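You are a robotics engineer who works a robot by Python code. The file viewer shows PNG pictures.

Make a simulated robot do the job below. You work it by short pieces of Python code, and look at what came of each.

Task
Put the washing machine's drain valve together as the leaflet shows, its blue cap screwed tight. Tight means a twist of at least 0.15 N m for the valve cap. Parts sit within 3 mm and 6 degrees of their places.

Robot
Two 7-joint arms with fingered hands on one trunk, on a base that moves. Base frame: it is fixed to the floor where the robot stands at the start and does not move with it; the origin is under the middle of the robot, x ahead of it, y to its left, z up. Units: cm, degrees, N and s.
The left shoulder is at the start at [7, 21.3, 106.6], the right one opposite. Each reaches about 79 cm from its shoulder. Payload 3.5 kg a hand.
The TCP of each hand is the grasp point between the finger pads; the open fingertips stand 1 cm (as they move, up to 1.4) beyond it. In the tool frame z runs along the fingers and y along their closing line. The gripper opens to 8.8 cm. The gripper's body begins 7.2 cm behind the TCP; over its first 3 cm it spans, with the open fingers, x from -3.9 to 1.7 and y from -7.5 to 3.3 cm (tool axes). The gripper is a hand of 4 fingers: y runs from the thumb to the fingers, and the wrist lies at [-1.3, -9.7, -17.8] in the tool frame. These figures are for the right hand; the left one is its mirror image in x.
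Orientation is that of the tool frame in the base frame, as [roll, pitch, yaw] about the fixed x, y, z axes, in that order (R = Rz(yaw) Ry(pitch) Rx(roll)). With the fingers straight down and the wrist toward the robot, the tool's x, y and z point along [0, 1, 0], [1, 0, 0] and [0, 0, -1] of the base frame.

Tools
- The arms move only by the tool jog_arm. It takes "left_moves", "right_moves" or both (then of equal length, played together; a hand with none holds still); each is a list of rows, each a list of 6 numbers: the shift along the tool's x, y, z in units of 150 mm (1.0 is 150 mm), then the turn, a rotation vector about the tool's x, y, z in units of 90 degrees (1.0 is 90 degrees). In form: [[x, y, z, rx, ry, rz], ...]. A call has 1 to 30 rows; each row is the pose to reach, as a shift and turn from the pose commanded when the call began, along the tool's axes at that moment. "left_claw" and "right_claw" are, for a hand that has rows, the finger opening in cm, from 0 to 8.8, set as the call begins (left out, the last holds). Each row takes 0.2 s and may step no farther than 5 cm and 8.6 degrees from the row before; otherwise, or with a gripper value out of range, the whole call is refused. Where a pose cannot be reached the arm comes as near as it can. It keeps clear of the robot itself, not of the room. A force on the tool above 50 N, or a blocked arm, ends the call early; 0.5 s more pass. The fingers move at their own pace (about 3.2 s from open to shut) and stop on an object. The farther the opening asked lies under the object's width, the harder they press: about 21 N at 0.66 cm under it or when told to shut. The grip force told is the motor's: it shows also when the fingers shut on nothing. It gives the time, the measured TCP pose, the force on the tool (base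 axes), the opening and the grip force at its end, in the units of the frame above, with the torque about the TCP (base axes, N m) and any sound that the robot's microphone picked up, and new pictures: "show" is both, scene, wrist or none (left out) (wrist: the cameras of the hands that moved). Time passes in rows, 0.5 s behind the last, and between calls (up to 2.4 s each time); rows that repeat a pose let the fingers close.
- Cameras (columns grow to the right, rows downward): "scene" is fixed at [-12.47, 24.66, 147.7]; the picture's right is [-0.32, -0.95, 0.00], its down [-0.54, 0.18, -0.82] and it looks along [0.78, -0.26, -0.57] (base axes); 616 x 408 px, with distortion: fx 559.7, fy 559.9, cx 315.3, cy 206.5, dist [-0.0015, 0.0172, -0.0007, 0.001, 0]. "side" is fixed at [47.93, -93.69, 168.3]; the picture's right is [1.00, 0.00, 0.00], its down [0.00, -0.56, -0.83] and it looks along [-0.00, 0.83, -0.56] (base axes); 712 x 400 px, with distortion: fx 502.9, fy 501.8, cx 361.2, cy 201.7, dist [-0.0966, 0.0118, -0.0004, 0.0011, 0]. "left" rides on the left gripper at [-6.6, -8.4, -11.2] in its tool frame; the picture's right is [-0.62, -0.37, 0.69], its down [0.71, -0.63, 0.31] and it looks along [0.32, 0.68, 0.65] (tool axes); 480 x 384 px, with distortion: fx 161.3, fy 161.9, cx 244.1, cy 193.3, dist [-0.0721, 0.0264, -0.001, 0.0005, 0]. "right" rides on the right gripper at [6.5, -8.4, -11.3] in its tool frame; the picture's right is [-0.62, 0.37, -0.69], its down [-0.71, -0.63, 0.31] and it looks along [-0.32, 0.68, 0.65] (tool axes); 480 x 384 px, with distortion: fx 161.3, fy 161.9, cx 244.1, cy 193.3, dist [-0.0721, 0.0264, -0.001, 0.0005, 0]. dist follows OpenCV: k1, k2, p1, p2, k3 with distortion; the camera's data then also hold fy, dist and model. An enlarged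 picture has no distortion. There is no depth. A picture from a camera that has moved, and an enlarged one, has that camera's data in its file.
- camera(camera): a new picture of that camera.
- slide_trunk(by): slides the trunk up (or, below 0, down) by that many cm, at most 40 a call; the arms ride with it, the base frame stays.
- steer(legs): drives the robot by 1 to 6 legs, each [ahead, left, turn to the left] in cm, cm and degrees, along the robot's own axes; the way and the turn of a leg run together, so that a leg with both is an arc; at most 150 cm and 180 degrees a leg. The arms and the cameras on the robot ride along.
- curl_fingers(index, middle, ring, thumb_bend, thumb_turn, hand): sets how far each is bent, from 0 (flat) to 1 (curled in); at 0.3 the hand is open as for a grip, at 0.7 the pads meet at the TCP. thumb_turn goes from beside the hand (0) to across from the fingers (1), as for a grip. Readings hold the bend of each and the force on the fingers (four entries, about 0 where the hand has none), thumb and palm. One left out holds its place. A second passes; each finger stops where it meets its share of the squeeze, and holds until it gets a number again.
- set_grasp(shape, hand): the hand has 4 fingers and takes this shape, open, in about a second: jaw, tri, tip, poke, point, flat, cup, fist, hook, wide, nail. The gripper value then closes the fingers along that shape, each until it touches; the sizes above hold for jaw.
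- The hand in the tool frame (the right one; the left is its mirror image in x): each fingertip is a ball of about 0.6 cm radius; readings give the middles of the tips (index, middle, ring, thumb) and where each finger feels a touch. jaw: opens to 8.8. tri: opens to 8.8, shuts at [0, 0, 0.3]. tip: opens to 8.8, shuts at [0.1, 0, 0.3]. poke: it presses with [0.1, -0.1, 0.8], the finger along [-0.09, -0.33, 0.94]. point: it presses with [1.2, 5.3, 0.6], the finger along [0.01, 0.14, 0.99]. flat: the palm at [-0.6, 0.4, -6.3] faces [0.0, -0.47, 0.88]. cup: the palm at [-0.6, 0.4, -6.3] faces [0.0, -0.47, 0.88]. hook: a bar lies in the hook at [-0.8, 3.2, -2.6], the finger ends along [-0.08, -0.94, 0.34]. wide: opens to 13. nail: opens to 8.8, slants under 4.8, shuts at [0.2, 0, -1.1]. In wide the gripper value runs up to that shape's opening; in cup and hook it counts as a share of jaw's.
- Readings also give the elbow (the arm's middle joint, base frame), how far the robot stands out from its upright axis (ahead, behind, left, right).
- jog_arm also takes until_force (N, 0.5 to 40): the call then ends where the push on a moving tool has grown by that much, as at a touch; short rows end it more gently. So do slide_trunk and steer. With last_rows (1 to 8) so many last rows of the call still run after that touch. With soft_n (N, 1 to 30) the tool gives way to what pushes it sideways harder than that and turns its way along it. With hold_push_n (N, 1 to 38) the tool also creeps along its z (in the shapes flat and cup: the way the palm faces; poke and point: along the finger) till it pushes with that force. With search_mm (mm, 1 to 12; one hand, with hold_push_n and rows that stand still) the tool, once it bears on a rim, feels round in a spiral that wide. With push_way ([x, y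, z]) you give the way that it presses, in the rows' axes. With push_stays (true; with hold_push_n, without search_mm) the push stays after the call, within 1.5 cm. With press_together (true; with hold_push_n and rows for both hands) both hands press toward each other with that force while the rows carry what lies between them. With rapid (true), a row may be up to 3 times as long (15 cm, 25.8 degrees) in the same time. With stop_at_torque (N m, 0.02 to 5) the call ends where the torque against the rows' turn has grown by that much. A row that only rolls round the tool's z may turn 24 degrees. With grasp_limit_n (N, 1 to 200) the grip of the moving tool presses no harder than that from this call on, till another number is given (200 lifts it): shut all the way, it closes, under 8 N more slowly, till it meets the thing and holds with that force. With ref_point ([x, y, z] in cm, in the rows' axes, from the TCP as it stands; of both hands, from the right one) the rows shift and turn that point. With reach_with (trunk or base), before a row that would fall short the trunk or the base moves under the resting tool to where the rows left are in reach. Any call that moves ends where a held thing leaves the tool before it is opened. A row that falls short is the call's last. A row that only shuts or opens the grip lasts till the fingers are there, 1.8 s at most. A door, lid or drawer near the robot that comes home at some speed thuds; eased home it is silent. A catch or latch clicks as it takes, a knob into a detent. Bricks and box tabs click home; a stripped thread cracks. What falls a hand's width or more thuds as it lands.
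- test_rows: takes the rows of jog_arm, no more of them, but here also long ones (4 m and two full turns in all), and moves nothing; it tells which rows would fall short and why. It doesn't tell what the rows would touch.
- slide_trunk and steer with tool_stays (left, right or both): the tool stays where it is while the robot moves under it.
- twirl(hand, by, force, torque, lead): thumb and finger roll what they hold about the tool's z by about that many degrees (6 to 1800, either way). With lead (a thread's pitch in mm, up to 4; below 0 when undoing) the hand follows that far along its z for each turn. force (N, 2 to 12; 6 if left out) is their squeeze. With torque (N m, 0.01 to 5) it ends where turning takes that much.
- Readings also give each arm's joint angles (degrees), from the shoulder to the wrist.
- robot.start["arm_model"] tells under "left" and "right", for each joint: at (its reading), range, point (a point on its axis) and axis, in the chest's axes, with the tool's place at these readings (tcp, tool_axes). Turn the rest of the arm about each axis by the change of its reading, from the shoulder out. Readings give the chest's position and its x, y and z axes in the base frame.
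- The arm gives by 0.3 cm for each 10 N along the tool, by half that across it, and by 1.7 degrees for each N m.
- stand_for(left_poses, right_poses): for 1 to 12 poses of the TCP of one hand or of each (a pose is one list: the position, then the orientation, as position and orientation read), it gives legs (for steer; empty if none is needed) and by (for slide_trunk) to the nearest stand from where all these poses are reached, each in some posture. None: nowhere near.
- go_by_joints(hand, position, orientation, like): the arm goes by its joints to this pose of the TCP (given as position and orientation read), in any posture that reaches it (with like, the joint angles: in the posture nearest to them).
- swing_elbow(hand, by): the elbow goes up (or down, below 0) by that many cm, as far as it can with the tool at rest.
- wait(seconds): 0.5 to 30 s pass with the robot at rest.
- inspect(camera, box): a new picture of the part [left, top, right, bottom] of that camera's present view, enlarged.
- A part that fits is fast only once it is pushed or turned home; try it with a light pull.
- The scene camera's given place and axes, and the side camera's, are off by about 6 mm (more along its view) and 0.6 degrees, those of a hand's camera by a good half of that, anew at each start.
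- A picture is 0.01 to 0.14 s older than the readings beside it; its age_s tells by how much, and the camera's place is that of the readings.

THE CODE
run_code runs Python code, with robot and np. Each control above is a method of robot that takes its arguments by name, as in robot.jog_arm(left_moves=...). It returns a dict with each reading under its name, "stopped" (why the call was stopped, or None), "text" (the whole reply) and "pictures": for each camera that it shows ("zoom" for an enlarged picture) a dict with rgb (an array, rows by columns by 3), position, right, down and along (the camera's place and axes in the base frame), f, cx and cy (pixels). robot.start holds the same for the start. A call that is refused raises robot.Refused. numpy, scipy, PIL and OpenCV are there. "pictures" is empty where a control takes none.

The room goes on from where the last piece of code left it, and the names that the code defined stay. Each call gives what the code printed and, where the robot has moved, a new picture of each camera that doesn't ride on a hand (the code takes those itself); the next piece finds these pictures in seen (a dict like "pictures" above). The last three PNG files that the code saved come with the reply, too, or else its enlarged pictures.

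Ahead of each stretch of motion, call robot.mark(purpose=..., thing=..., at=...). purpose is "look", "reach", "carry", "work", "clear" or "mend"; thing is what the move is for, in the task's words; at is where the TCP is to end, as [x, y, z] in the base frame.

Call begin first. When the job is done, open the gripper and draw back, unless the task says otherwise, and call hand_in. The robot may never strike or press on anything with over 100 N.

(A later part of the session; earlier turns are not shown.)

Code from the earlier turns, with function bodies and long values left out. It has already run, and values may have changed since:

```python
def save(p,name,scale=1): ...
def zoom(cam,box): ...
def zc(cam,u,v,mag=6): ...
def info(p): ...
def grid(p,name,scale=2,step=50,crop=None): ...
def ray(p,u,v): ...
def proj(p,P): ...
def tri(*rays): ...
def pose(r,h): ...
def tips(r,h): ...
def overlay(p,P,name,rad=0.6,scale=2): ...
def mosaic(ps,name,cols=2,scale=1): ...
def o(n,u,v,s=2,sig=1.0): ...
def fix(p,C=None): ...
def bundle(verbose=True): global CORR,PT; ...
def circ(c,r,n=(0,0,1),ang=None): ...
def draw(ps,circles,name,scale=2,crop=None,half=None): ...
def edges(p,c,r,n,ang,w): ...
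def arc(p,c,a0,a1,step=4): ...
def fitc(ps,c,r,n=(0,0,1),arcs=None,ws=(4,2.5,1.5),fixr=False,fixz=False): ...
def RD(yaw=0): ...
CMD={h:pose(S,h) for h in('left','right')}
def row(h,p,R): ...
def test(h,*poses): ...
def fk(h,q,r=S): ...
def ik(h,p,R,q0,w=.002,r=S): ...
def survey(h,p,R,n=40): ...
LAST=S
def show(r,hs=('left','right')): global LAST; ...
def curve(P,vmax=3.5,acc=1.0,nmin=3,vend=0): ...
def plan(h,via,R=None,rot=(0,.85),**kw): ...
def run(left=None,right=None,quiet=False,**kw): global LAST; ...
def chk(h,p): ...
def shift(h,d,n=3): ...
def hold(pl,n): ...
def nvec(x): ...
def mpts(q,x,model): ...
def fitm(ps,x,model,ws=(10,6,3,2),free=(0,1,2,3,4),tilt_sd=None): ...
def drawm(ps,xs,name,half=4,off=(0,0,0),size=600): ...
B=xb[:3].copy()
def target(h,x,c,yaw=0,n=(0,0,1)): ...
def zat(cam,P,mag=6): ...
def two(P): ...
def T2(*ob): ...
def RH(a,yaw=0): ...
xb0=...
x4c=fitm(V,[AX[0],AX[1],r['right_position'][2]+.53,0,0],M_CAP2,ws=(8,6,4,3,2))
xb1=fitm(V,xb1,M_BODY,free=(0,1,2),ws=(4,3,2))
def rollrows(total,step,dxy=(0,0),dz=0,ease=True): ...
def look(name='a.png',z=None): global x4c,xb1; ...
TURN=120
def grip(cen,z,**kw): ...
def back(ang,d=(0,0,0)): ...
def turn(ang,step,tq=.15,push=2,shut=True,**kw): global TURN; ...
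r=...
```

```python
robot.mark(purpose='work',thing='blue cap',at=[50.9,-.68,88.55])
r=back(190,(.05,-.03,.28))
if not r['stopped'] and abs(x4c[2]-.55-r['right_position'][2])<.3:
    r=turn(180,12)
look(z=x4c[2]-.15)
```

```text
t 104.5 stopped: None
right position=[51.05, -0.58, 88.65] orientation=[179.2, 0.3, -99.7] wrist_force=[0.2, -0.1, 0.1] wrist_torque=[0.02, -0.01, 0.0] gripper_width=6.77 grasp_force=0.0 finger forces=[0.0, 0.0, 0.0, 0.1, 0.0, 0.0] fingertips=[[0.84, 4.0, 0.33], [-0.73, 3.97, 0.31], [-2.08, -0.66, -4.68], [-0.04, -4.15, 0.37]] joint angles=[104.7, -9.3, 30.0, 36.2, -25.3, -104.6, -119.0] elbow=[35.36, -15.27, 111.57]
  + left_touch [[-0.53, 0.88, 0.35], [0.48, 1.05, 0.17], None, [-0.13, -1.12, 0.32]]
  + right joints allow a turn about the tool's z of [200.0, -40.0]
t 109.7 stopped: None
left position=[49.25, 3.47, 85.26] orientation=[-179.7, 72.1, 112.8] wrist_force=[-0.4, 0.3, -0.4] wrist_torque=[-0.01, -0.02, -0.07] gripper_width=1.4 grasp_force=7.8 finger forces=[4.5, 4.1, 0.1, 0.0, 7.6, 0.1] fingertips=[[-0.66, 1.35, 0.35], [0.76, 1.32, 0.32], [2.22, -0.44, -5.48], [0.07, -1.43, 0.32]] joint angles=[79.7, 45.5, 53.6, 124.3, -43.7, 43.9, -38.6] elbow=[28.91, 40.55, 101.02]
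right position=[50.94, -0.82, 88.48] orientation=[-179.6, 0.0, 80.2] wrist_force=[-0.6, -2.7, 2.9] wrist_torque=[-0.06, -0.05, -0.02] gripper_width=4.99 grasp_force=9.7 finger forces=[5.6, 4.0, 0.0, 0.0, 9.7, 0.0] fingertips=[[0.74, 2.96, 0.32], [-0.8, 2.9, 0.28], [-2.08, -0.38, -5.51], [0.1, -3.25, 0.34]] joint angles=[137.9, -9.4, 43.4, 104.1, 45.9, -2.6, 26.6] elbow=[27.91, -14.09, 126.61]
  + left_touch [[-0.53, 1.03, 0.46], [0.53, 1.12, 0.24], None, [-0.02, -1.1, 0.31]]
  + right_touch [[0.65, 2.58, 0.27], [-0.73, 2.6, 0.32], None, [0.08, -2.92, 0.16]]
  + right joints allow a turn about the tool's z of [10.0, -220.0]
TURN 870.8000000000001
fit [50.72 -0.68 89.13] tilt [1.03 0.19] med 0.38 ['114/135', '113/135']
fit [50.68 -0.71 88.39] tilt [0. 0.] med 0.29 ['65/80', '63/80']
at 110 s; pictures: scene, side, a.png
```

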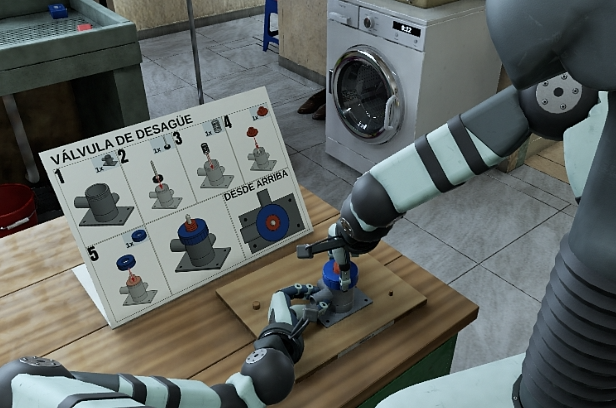

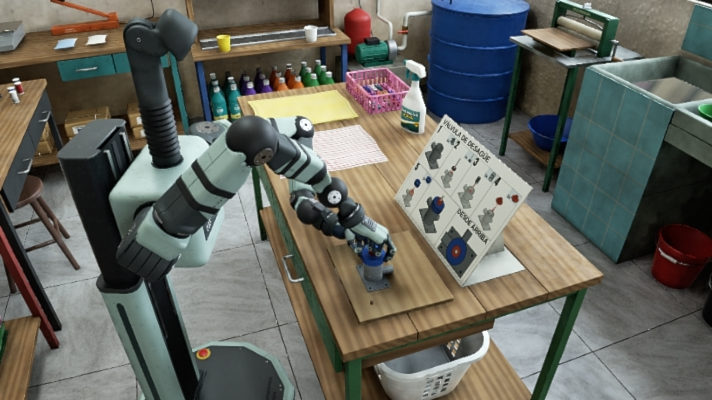

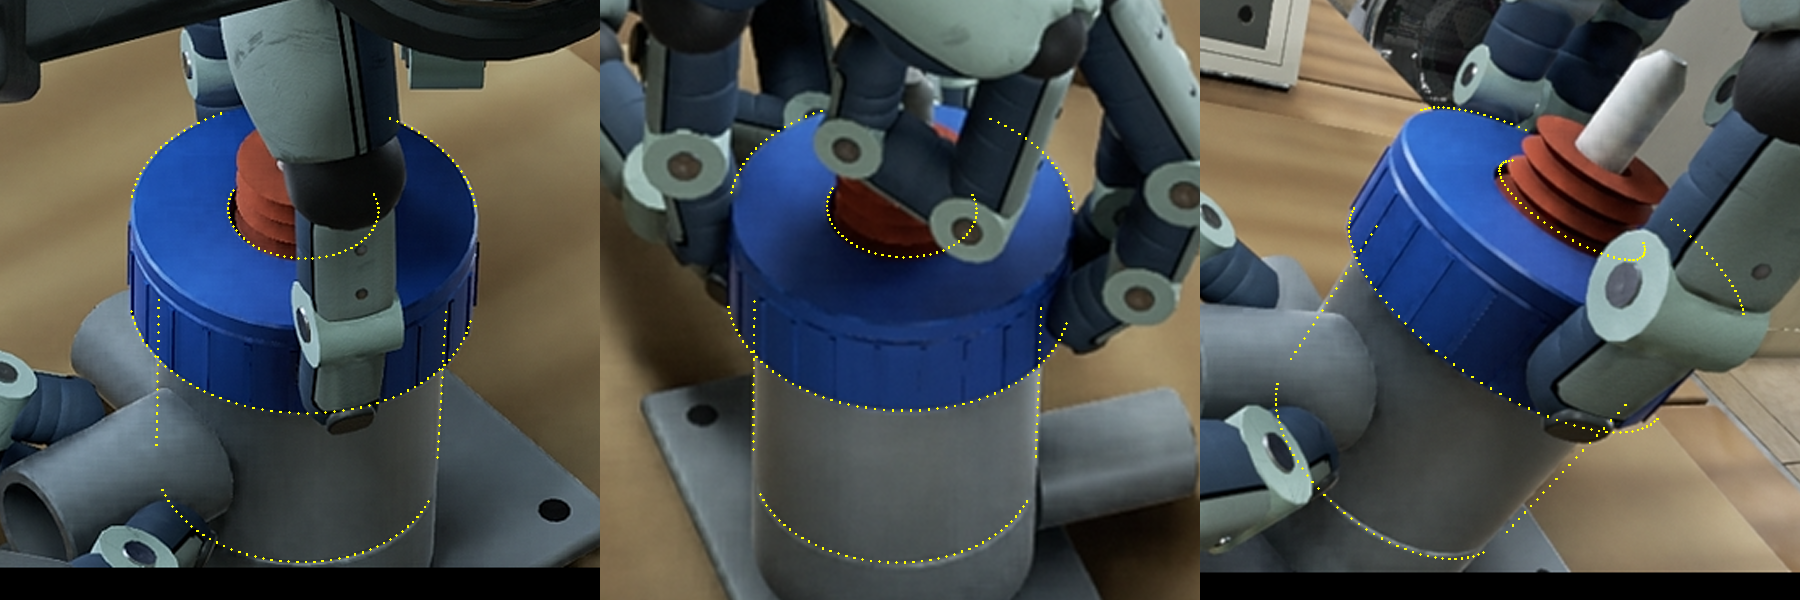

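```python
robot.mark(purpose='work',thing='blue cap',at=[50.9,-.7,88.42])
r=back(175,(.03,-.06,.2))
if not r['stopped'] and abs(x4c[2]-.55-r['right_position'][2])<.3:
    r=turn(160,8)
look(z=x4c[2]-.13)
```

```text
t 113.4 stopped: None
right position=[50.84, -0.72, 88.71] orientation=[179.3, -0.1, -104.6] wrist_force=[-0.4, 0.1, 0.4] wrist_torque=[-0.02, 0.0, -0.01] gripper_width=6.81 grasp_force=0.1 finger forces=[0.0, 0.1, 0.0, 0.0, 0.0, 0.0] fingertips=[[0.79, 3.87, 0.29], [-0.67, 3.96, 0.33], [-2.08, -0.58, -4.67], [-0.02, -4.02, 0.32]] joint angles=[104.3, -7.5, 31.2, 37.4, -29.8, -102.3, -110.8] elbow=[35.69, -15.93, 111.37]
  + left_touch [[-0.5, 0.83, 0.45], [0.64, 0.96, 0.22], None, [0.01, -1.04, 0.36]]
  + right joints allow a turn about the tool's z of [190.0, -50.0]
t 119.8 stopped: None
left position=[49.24, 3.46, 85.25] orientation=[-179.7, 72.1, 112.8] wrist_force=[-0.3, 0.4, -0.1] wrist_torque=[-0.03, -0.02, -0.05] gripper_width=1.4 grasp_force=6.9 finger forces=[4.6, 4.0, 0.0, 0.0, 7.7, 0.0] fingertips=[[-0.78, 1.24, 0.46], [0.76, 1.32, 0.32], [2.22, -0.44, -5.48], [0.07, -1.43, 0.32]] joint angles=[79.7, 45.4, 53.6, 124.4, -43.7, 43.9, -38.7] elbow=[28.91, 40.55, 101.02]
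right position=[50.93, -0.78, 88.46] orientation=[-179.5, -0.2, 95.3] wrist_force=[-0.1, -2.1, 1.9] wrist_torque=[0.02, -0.09, -0.02] gripper_width=5.04 grasp_force=10.0 finger forces=[4.4, 5.3, 0.0, 0.0, 9.5, 0.1] fingertips=[[0.87, 2.96, 0.3], [-0.79, 2.98, 0.3], [-2.16, -0.42, -5.5], [-0.1, -3.23, 0.33]] joint angles=[141.1, -6.9, 37.0, 108.4, 30.7, 1.7, 13.6] elbow=[27.08, -15.98, 127.74]
  + left_touch [[-0.53, 0.86, 0.41], [0.62, 1.08, 0.23], None, [0.01, -1.14, 0.29]]
  + right_touch [[0.74, 2.66, 0.36], [-0.69, 2.61, 0.3], None, [-0.03, -2.91, 0.24]]
  + right joints allow a turn about the tool's z of [20.0, -210.0]
TURN 1030.9
fit [50.71 -0.71 89.02] tilt [-0.52  0.19] med 0.29 ['99/135', '123/135']
fit [50.71 -0.71 88.38] tilt [0. 0.] med 0.4 ['64/80', '65/80']
at 120 s; pictures: scene, side, a.png
```

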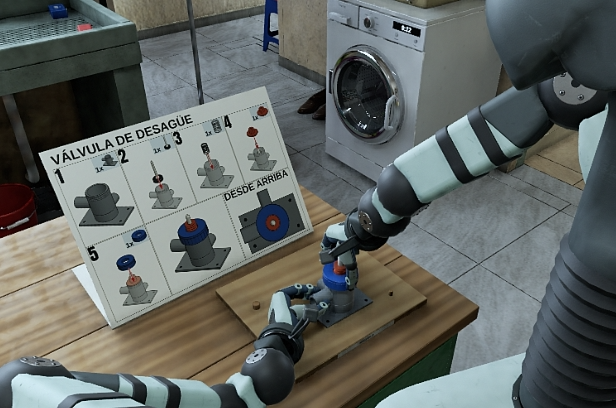

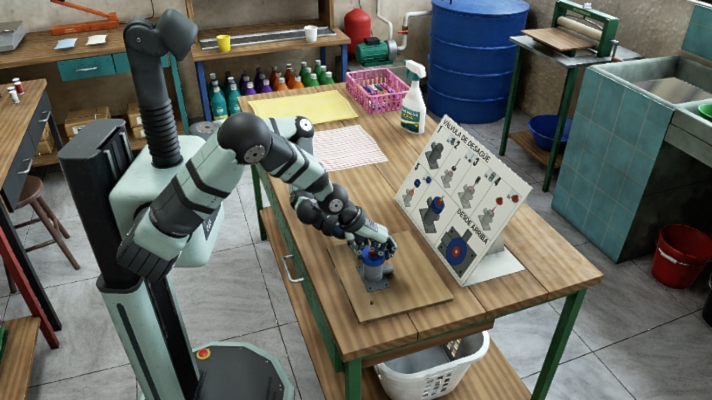

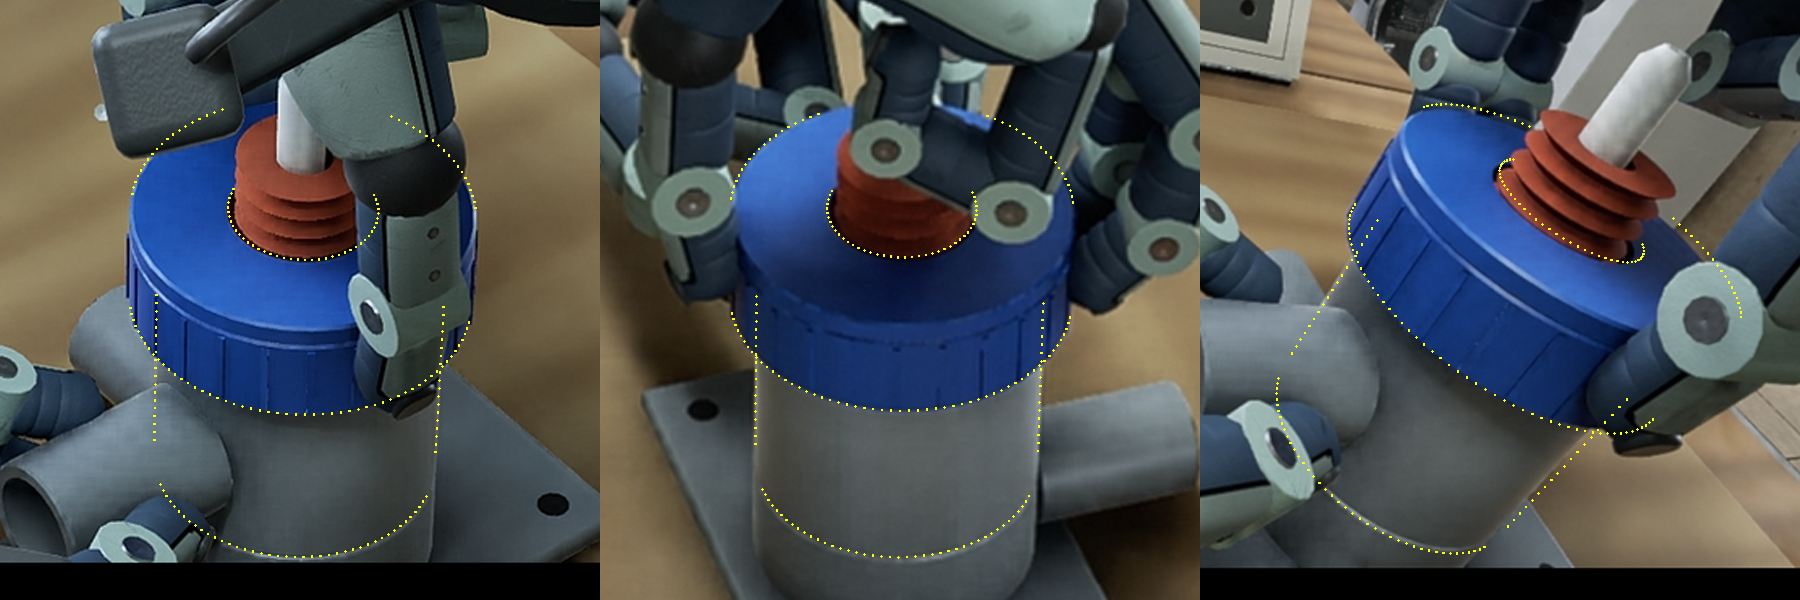

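```python
robot.mark(purpose='work',thing='blue cap',at=[50.85,-.72,88.35])
r=back(135,(0,-.06,.1))
if not r['stopped'] and abs(x4c[2]-.55-r['right_position'][2])<.3:
    r=turn(125,4.7,tq=.2)
look(z=x4c[2]-.06)
```

```text
t 123.3 stopped: None
right position=[50.91, -0.87, 88.42] orientation=[179.5, -0.2, -129.7] wrist_force=[0.2, 0.2, -0.2] wrist_torque=[-0.03, 0.0, 0.03] gripper_width=6.74 grasp_force=0.0 finger forces=[0.1, 0.1, 0.0, 0.0, 0.1, 0.0] fingertips=[[0.83, 3.98, 0.29], [-0.82, 3.97, 0.28], [-2.18, -0.59, -4.71], [0.0, -4.06, 0.31]] joint angles=[112.0, -0.4, 27.9, 54.8, -32.4, -80.9, -92.4] elbow=[35.38, -19.71, 115.52]
  + left_touch [[-0.53, 0.81, 0.31], [0.59, 1.07, 0.22], None, [-0.04, -1.11, 0.33]]
  + right joints allow a turn about the tool's z of [150.0, -70.0]
t 129.5 stopped: stopped in row 21 (right hand): the torque grew by the amount asked; the commanded pose is now the measured one
left position=[49.48, 3.32, 85.19] orientation=[-179.6, 72.1, 112.8] wrist_force=[1.3, -1.5, 0.4] wrist_torque=[0.0, -0.02, -0.11] gripper_width=1.47 grasp_force=10.3 finger forces=[6.5, 6.2, 0.0, 0.0, 9.6, 0.1] fingertips=[[-0.65, 1.25, 0.42], [0.72, 1.43, 0.3], [2.22, -0.44, -5.48], [-0.1, -1.39, 0.23]] joint angles=[79.8, 45.3, 53.6, 124.2, -43.5, 43.9, -38.4] elbow=[28.79, 40.49, 101.06]
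right position=[50.84, -0.66, 88.39] orientation=[-179.8, -0.9, 145.3] wrist_force=[-1.3, 0.8, 0.4] wrist_torque=[0.03, -0.03, 0.12] gripper_width=4.98 grasp_force=9.7 finger forces=[5.4, 4.6, 0.0, 0.0, 8.9, 0.0] fingertips=[[0.76, 3.09, 0.3], [-0.75, 3.15, 0.28], [-2.11, -0.45, -5.45], [0.01, -3.33, 0.29]] joint angles=[136.8, 5.7, 25.3, 103.7, -4.7, -10.1, -42.7] elbow=[29.09, -23.06, 126.42]
  + left_touch [[-0.48, 1.04, 0.39], [0.5, 1.14, 0.18], None, [-0.12, -1.05, 0.24]]
  + right_touch [[0.71, 2.6, 0.28], [-0.7, 2.65, 0.36], None, [-0.04, -2.91, 0.16]]
  + right joints allow a turn about the tool's z of [60.0, -160.0]
  + stopped in row 21 (right hand) the torque grew by the amount asked; the commanded pose is now the measured one
TURN 1115.9
fit [50.75 -0.82 88.96] tilt [ 1.04 -0.2 ] med 0.4 ['134/135', '109/135']
fit [50.72 -0.84 88.41] tilt [0. 0.] med 0.25 ['63/80', '66/80']
at 130 s; pictures: scene, side, a.png
```

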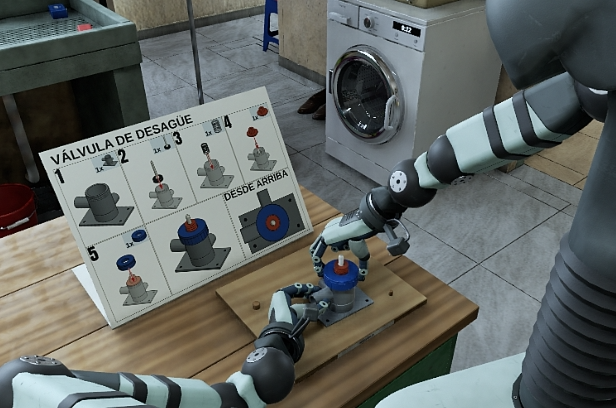

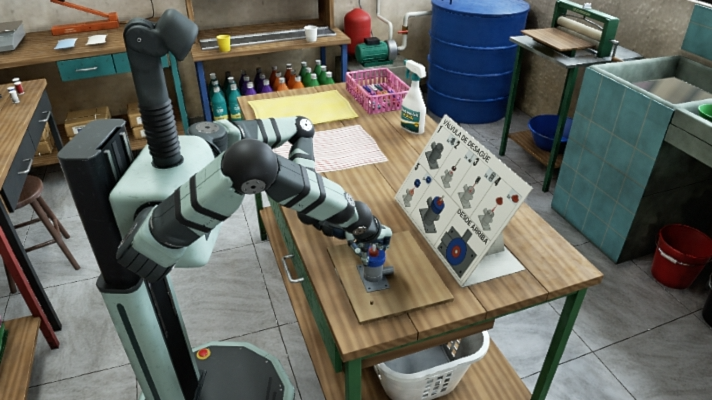

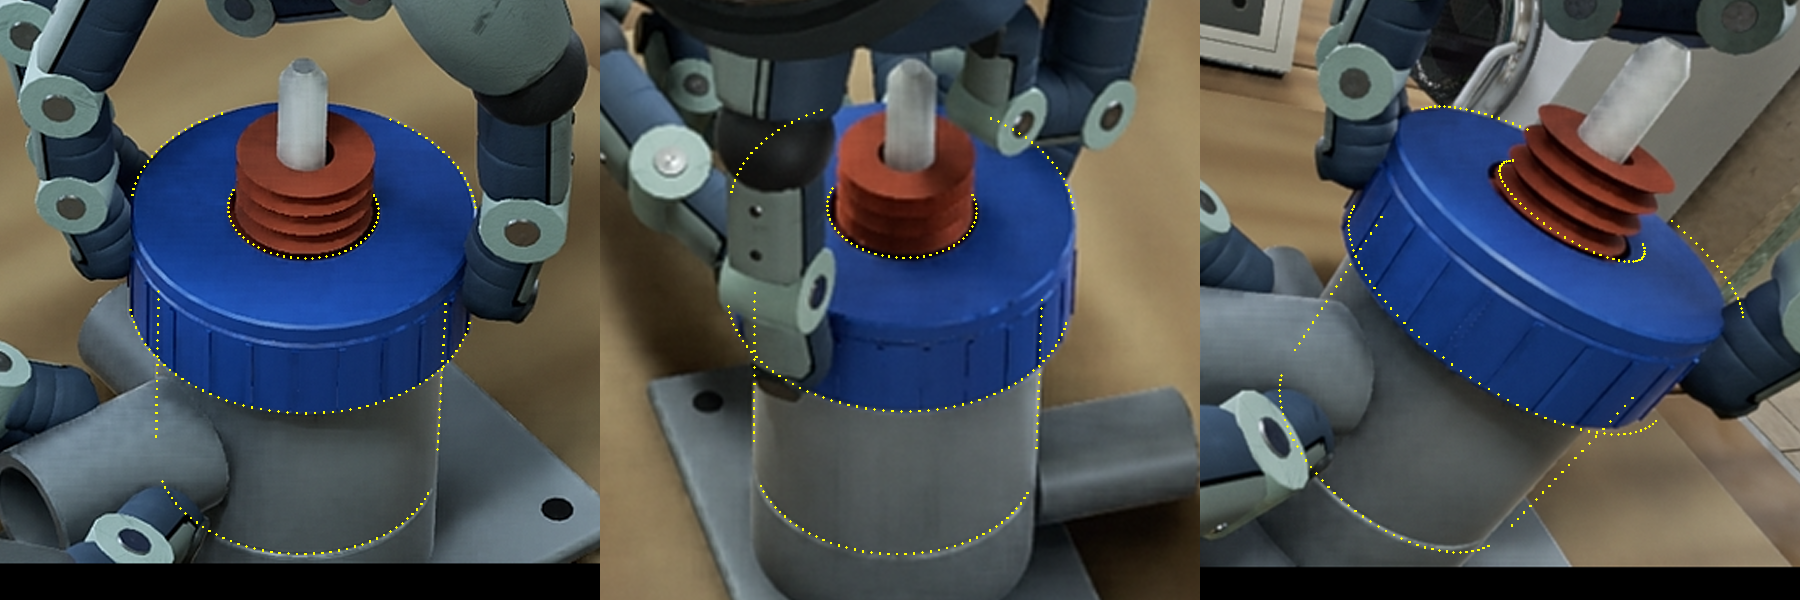

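```python
robot.mark(purpose='work',thing='blue cap',at=[50.85,-.72,88.38])
rows=[[0,0,0,0,0,a/90] for a in(1,2,3,4,5,6)]
r=robot.jog_arm(right_moves=rows,stop_at_torque=.16);show(r);print(r['text'][-300:]);CMD['right']=pose(r,'right')
look()
```

```text
t 132.2 stopped: None
left position=[49.69, 3.45, 85.26] orientation=[179.9, 72.0, 112.4] wrist_force=[2.5, 0.6, 0.2] wrist_torque=[0.01, 0.0, -0.09] gripper_width=1.46 grasp_force=10.1 finger forces=[7.0, 8.3, 0.0, 0.1, 9.9, 0.1] fingertips=[[-0.65, 1.25, 0.42], [0.77, 1.44, 0.44], [2.22, -0.44, -5.48], [0.05, -1.35, 0.19]] joint angles=[79.8, 45.4, 53.6, 124.1, -43.4, 43.9, -38.3] elbow=[28.68, 40.8, 101.09]
right position=[50.77, -0.66, 88.37] orientation=[-179.9, -1.0, 139.6] wrist_force=[-2.7, -1.4, 1.7] wrist_torque=[0.04, -0.01, 0.29] gripper_width=5.02 grasp_force=9.5 finger forces=[5.0, 3.6, 0.1, 0.0, 9.3, 0.0] fingertips=[[0.76, 3.09, 0.3], [-0.78, 2.92, 0.35], [-2.11, -0.45, -5.45], [0.07, -3.29, 0.33]] joint angles=[137.8, 4.9, 26.1, 105.6, -1.9, -6.3, -37.2] elbow=[28.93, -22.38, 126.92]
  + left_touch [[-0.52, 1.04, 0.36], [0.46, 1.2, 0.34], None, [-0.03, -0.95, 0.35]]
  + right_touch [[0.71, 2.54, 0.3], [-0.66, 2.65, 0.3], None, [-0.03, -2.86, 0.24]]
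  + right joints allow a turn about the tool's z of [60.0, -170.0]
ight joints allow a turn about the tool's z of: [60.0, -170.0]
trunk travel left (down, up): [-63.0, 21.0]
robot x, y, heading: [-0.19, -0.01, -0.2]
stands out: [55.6, 26.5, 48.1, 28.6]
chest position: [0.31, 0.09, 106.78]
chest axes: [[1.0, 0.0, -0.0032], [0.0, 1.0, -0.0008], [0.0032, 0.0008, 1.0]]
fit [50.6  -0.75 88.95] tilt [ 0.73 -0.34] med 0.39 ['132/135', '108/135']
fit [50.59 -0.76 88.38] tilt [0. 0.] med 0.22 ['54/80', '56/80']
at 132 s; pictures: scene, side, a.png
```

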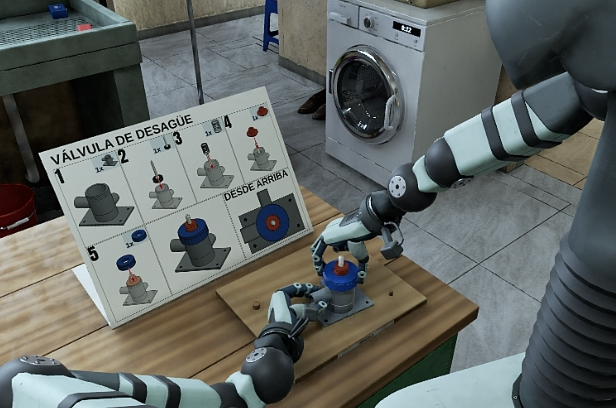

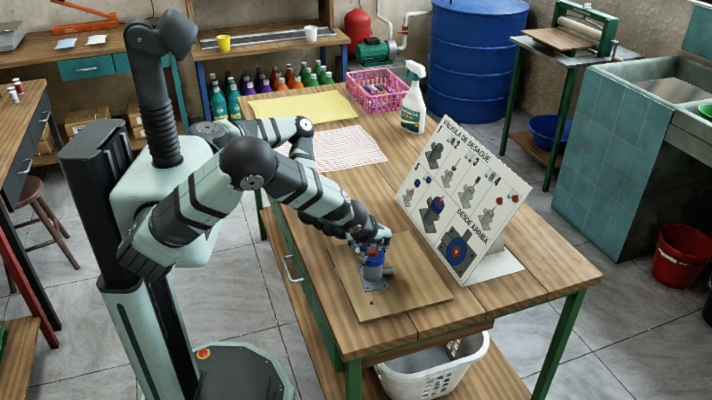

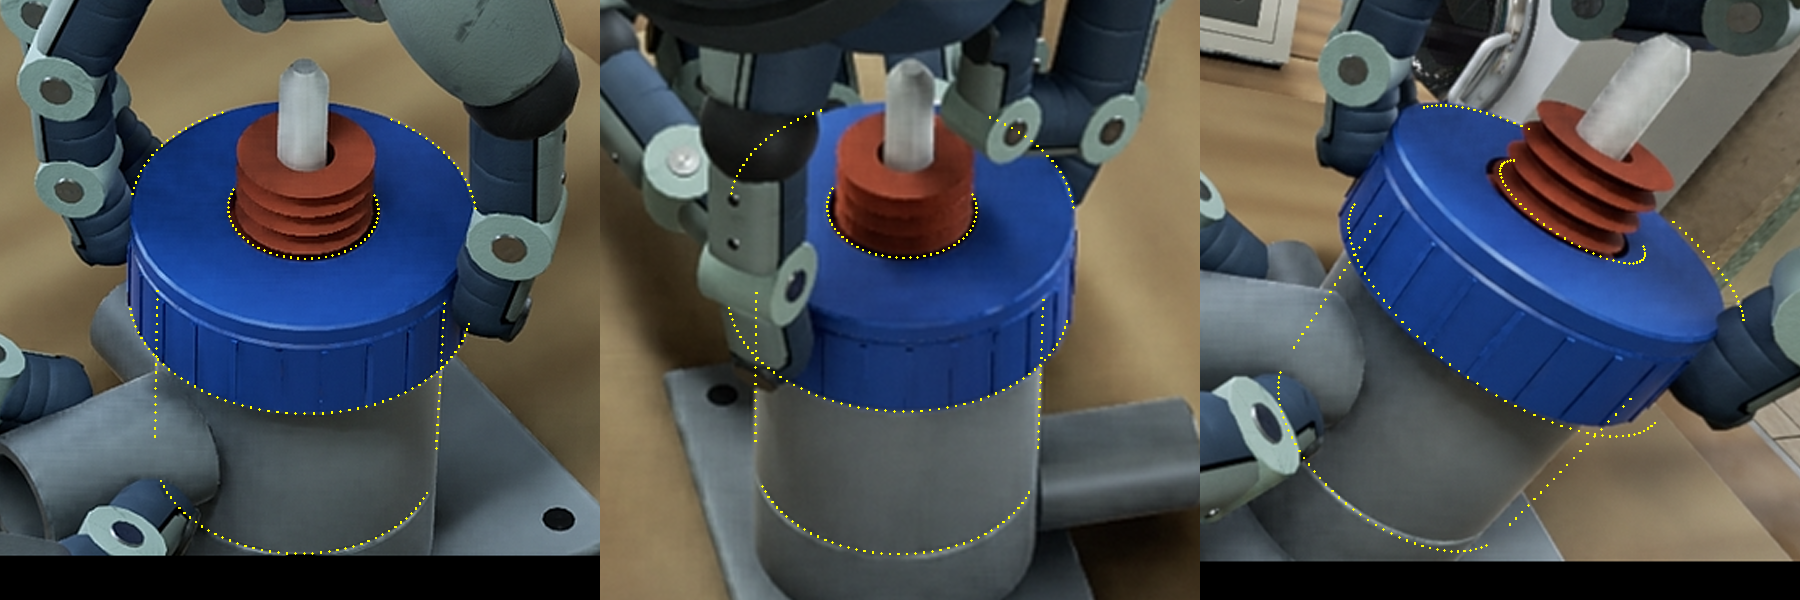

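```python
p0,R0=CMD['right'];pe=p0+[1,-14,13]
pl=[(p0,R0)]+plan('right',[p0+[0,0,10],pe],R0,vmax=2.8,acc=.8)
t=chk('right',pl);print(t)
if t.startswith('every'):
    robot.mark(purpose='clear',thing='blue cap',at=pe.tolist())
    r=run(right=pl,right_claw=7.5)
    p0,R0=CMD['left'];pe=p0+R0.apply([0,0,-6])+[2.5,4,6]
    pl=[(p0,R0)]+plan('left',[p0+R0.apply([0,0,-5]),pe],R0,vmax=2.5,acc=.8)
    t=chk('left',pl);print(t)
    if t.startswith('every'):
        robot.mark(purpose='clear',thing='valve body',at=pe.tolist())
        r=run(left=pl,left_claw=5.0)
look()
V=two(B+[0,0,-1])
xrf=fitm(V,[x4c[0],x4c[1],90.13,0,0],[('c',0,1.13,-150,150)],free=(0,1,2),ws=(5,3,2))
xsf=fitm(V,[x4c[0],x4c[1],84.6,0,0],[('y',5.7,6.9,.4),('c',7.33,.2,90,270)],free=(0,1,2),ws=(6,3,2))
print('cap',x4c[:3]-xb1[:3],'red',xrf[:3]-xb1[:3],'stem',xsf[:3]-xb1[:3],'body moved',xb1[:3]-xb0[:3])
mosaic(V,'b.png',scale=1.2)
```

```text
every row is in reach
right fingertips at the last pose, as now bent (base frame): [[53.1, -11.9, 101.2], [54.3, -12.9, 101.2], [53.2, -16.4, 107.0], [49.5, -17.1, 101.2]]
t 137.0 stopped: None
right position=[51.75, -14.65, 101.42] orientation=[-179.9, -1.0, 139.2] wrist_force=[-1.2, 0.1, 0.2] wrist_torque=[0.0, 0.0, 0.01] gripper_width=7.55 grasp_force=0.1 finger forces=[0.1, 0.0, 0.1, 0.1, 0.0, 0.0] fingertips=[[0.82, 4.43, 0.25], [-0.79, 4.31, 0.3], [-2.12, -0.67, -4.69], [-0.01, -4.42, 0.21]] joint angles=[156.8, 21.3, 14.2, 102.6, -3.3, -32.8, -46.6] elbow=[20.8, -31.24, 131.09]
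  + left_touch [[-0.53, 0.92, 0.43], [0.46, 0.97, 0.15], None, [-0.12, -1.15, 0.3]]
  + right joints allow a turn about the tool's z of [110.0, -70.0]
every row is in reach
left fingertips at the last pose, as now bent (base frame): [[51.1, 12.6, 93.7], [51.0, 13.1, 92.2], [47.2, 18.0, 92.6], [48.4, 11.7, 93.0]]
t 140.8 stopped: None
left position=[49.77, 12.49, 93.12] orientation=[179.9, 72.0, 112.4] wrist_force=[-0.4, -0.4, -0.7] wrist_torque=[-0.02, -0.02, -0.02] gripper_width=5.08 grasp_force=0.0 finger forces=[0.0, 0.1, 0.1, 0.0, 0.0, 0.0] fingertips=[[-0.61, 3.12, 0.4], [0.75, 3.11, 0.27], [2.1, -0.64, -4.71], [-0.1, -3.07, 0.32]] joint angles=[103.1, 69.6, 50.6, 133.1, -15.8, 31.9, -19.8] elbow=[19.64, 48.04, 107.87]
  + left joints allow a turn about the tool's z of [210.0, -220.0]
fit [50.72 -0.81 88.94] tilt [ 0.84 -0.05] med 0.3 ['135/135', '105/135']
fit [50.72 -0.82 88.38] tilt [0. 0.] med 0.23 ['52/80', '61/80']
fit [50.75 -0.83 90.14] tilt [0. 0.] med 0.18 ['52/54', '36/54']
fit [50.79 -0.77 84.61] tilt [0. 0.] med 0.18 ['23/23', '21/23']
cap [0.   0.01 0.56] red [ 0.03 -0.01  1.76] stem [ 0.07  0.05 -3.77] body moved [-0.45 -0.19  0.04]
at 141 s; pictures: scene, side, a.png, b.png
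```

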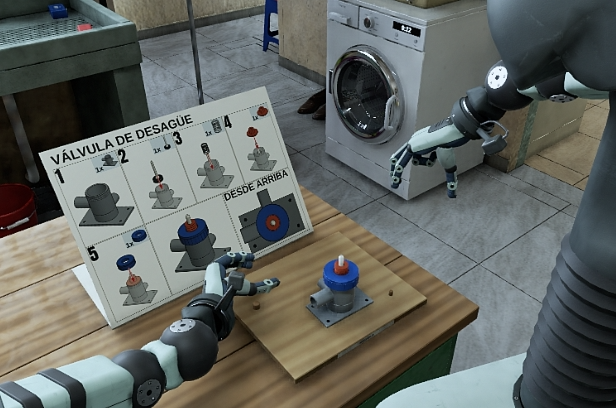

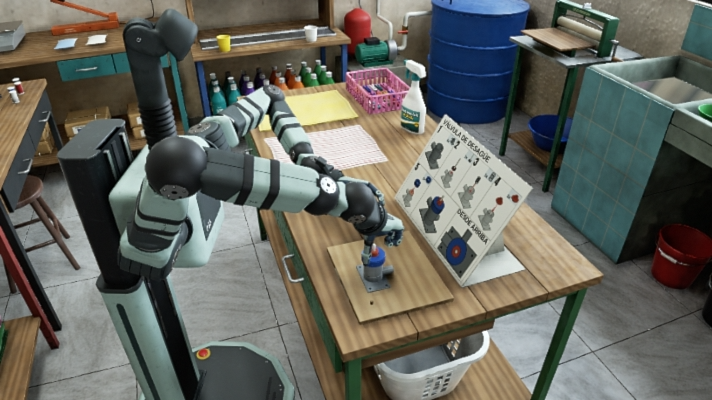

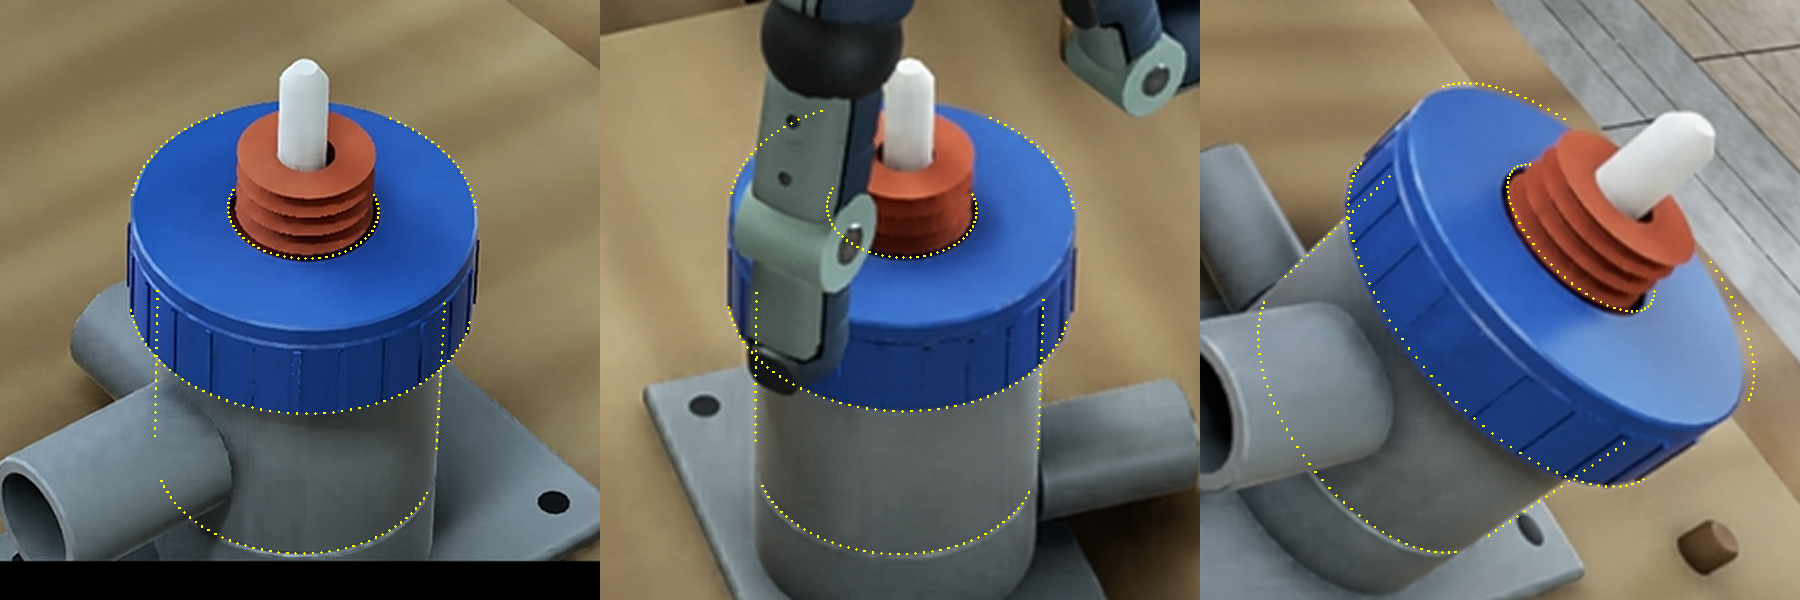

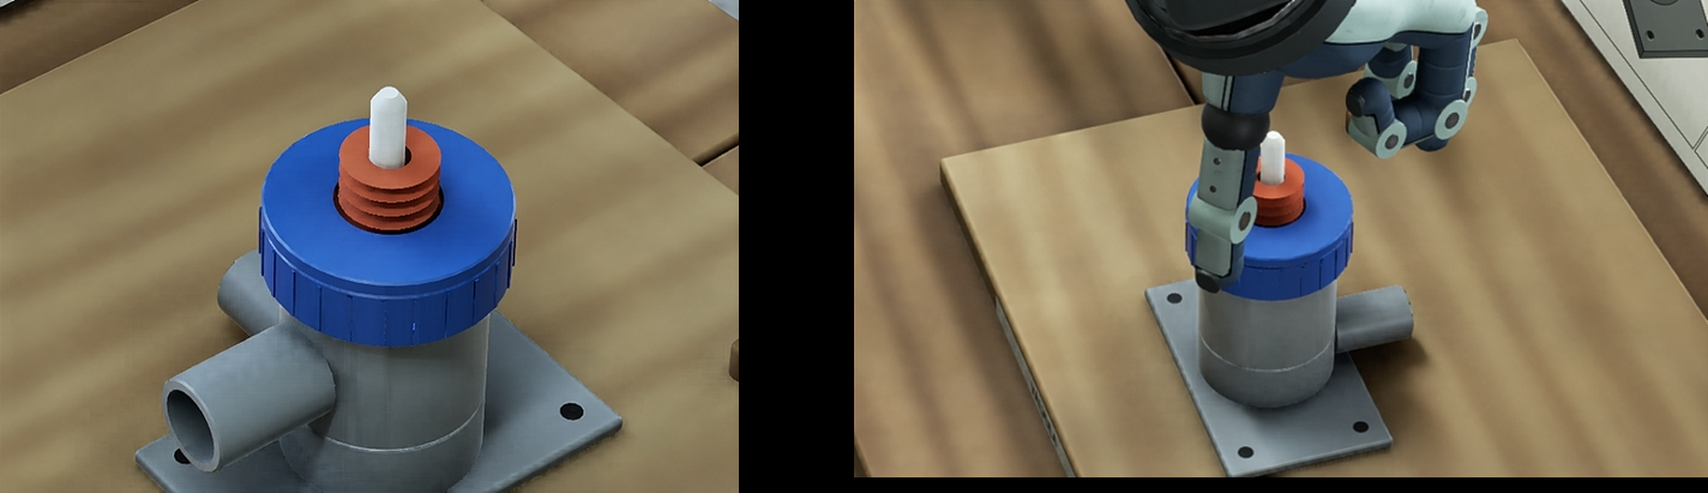

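Request:
hand_in()

```text
Handed in.
```

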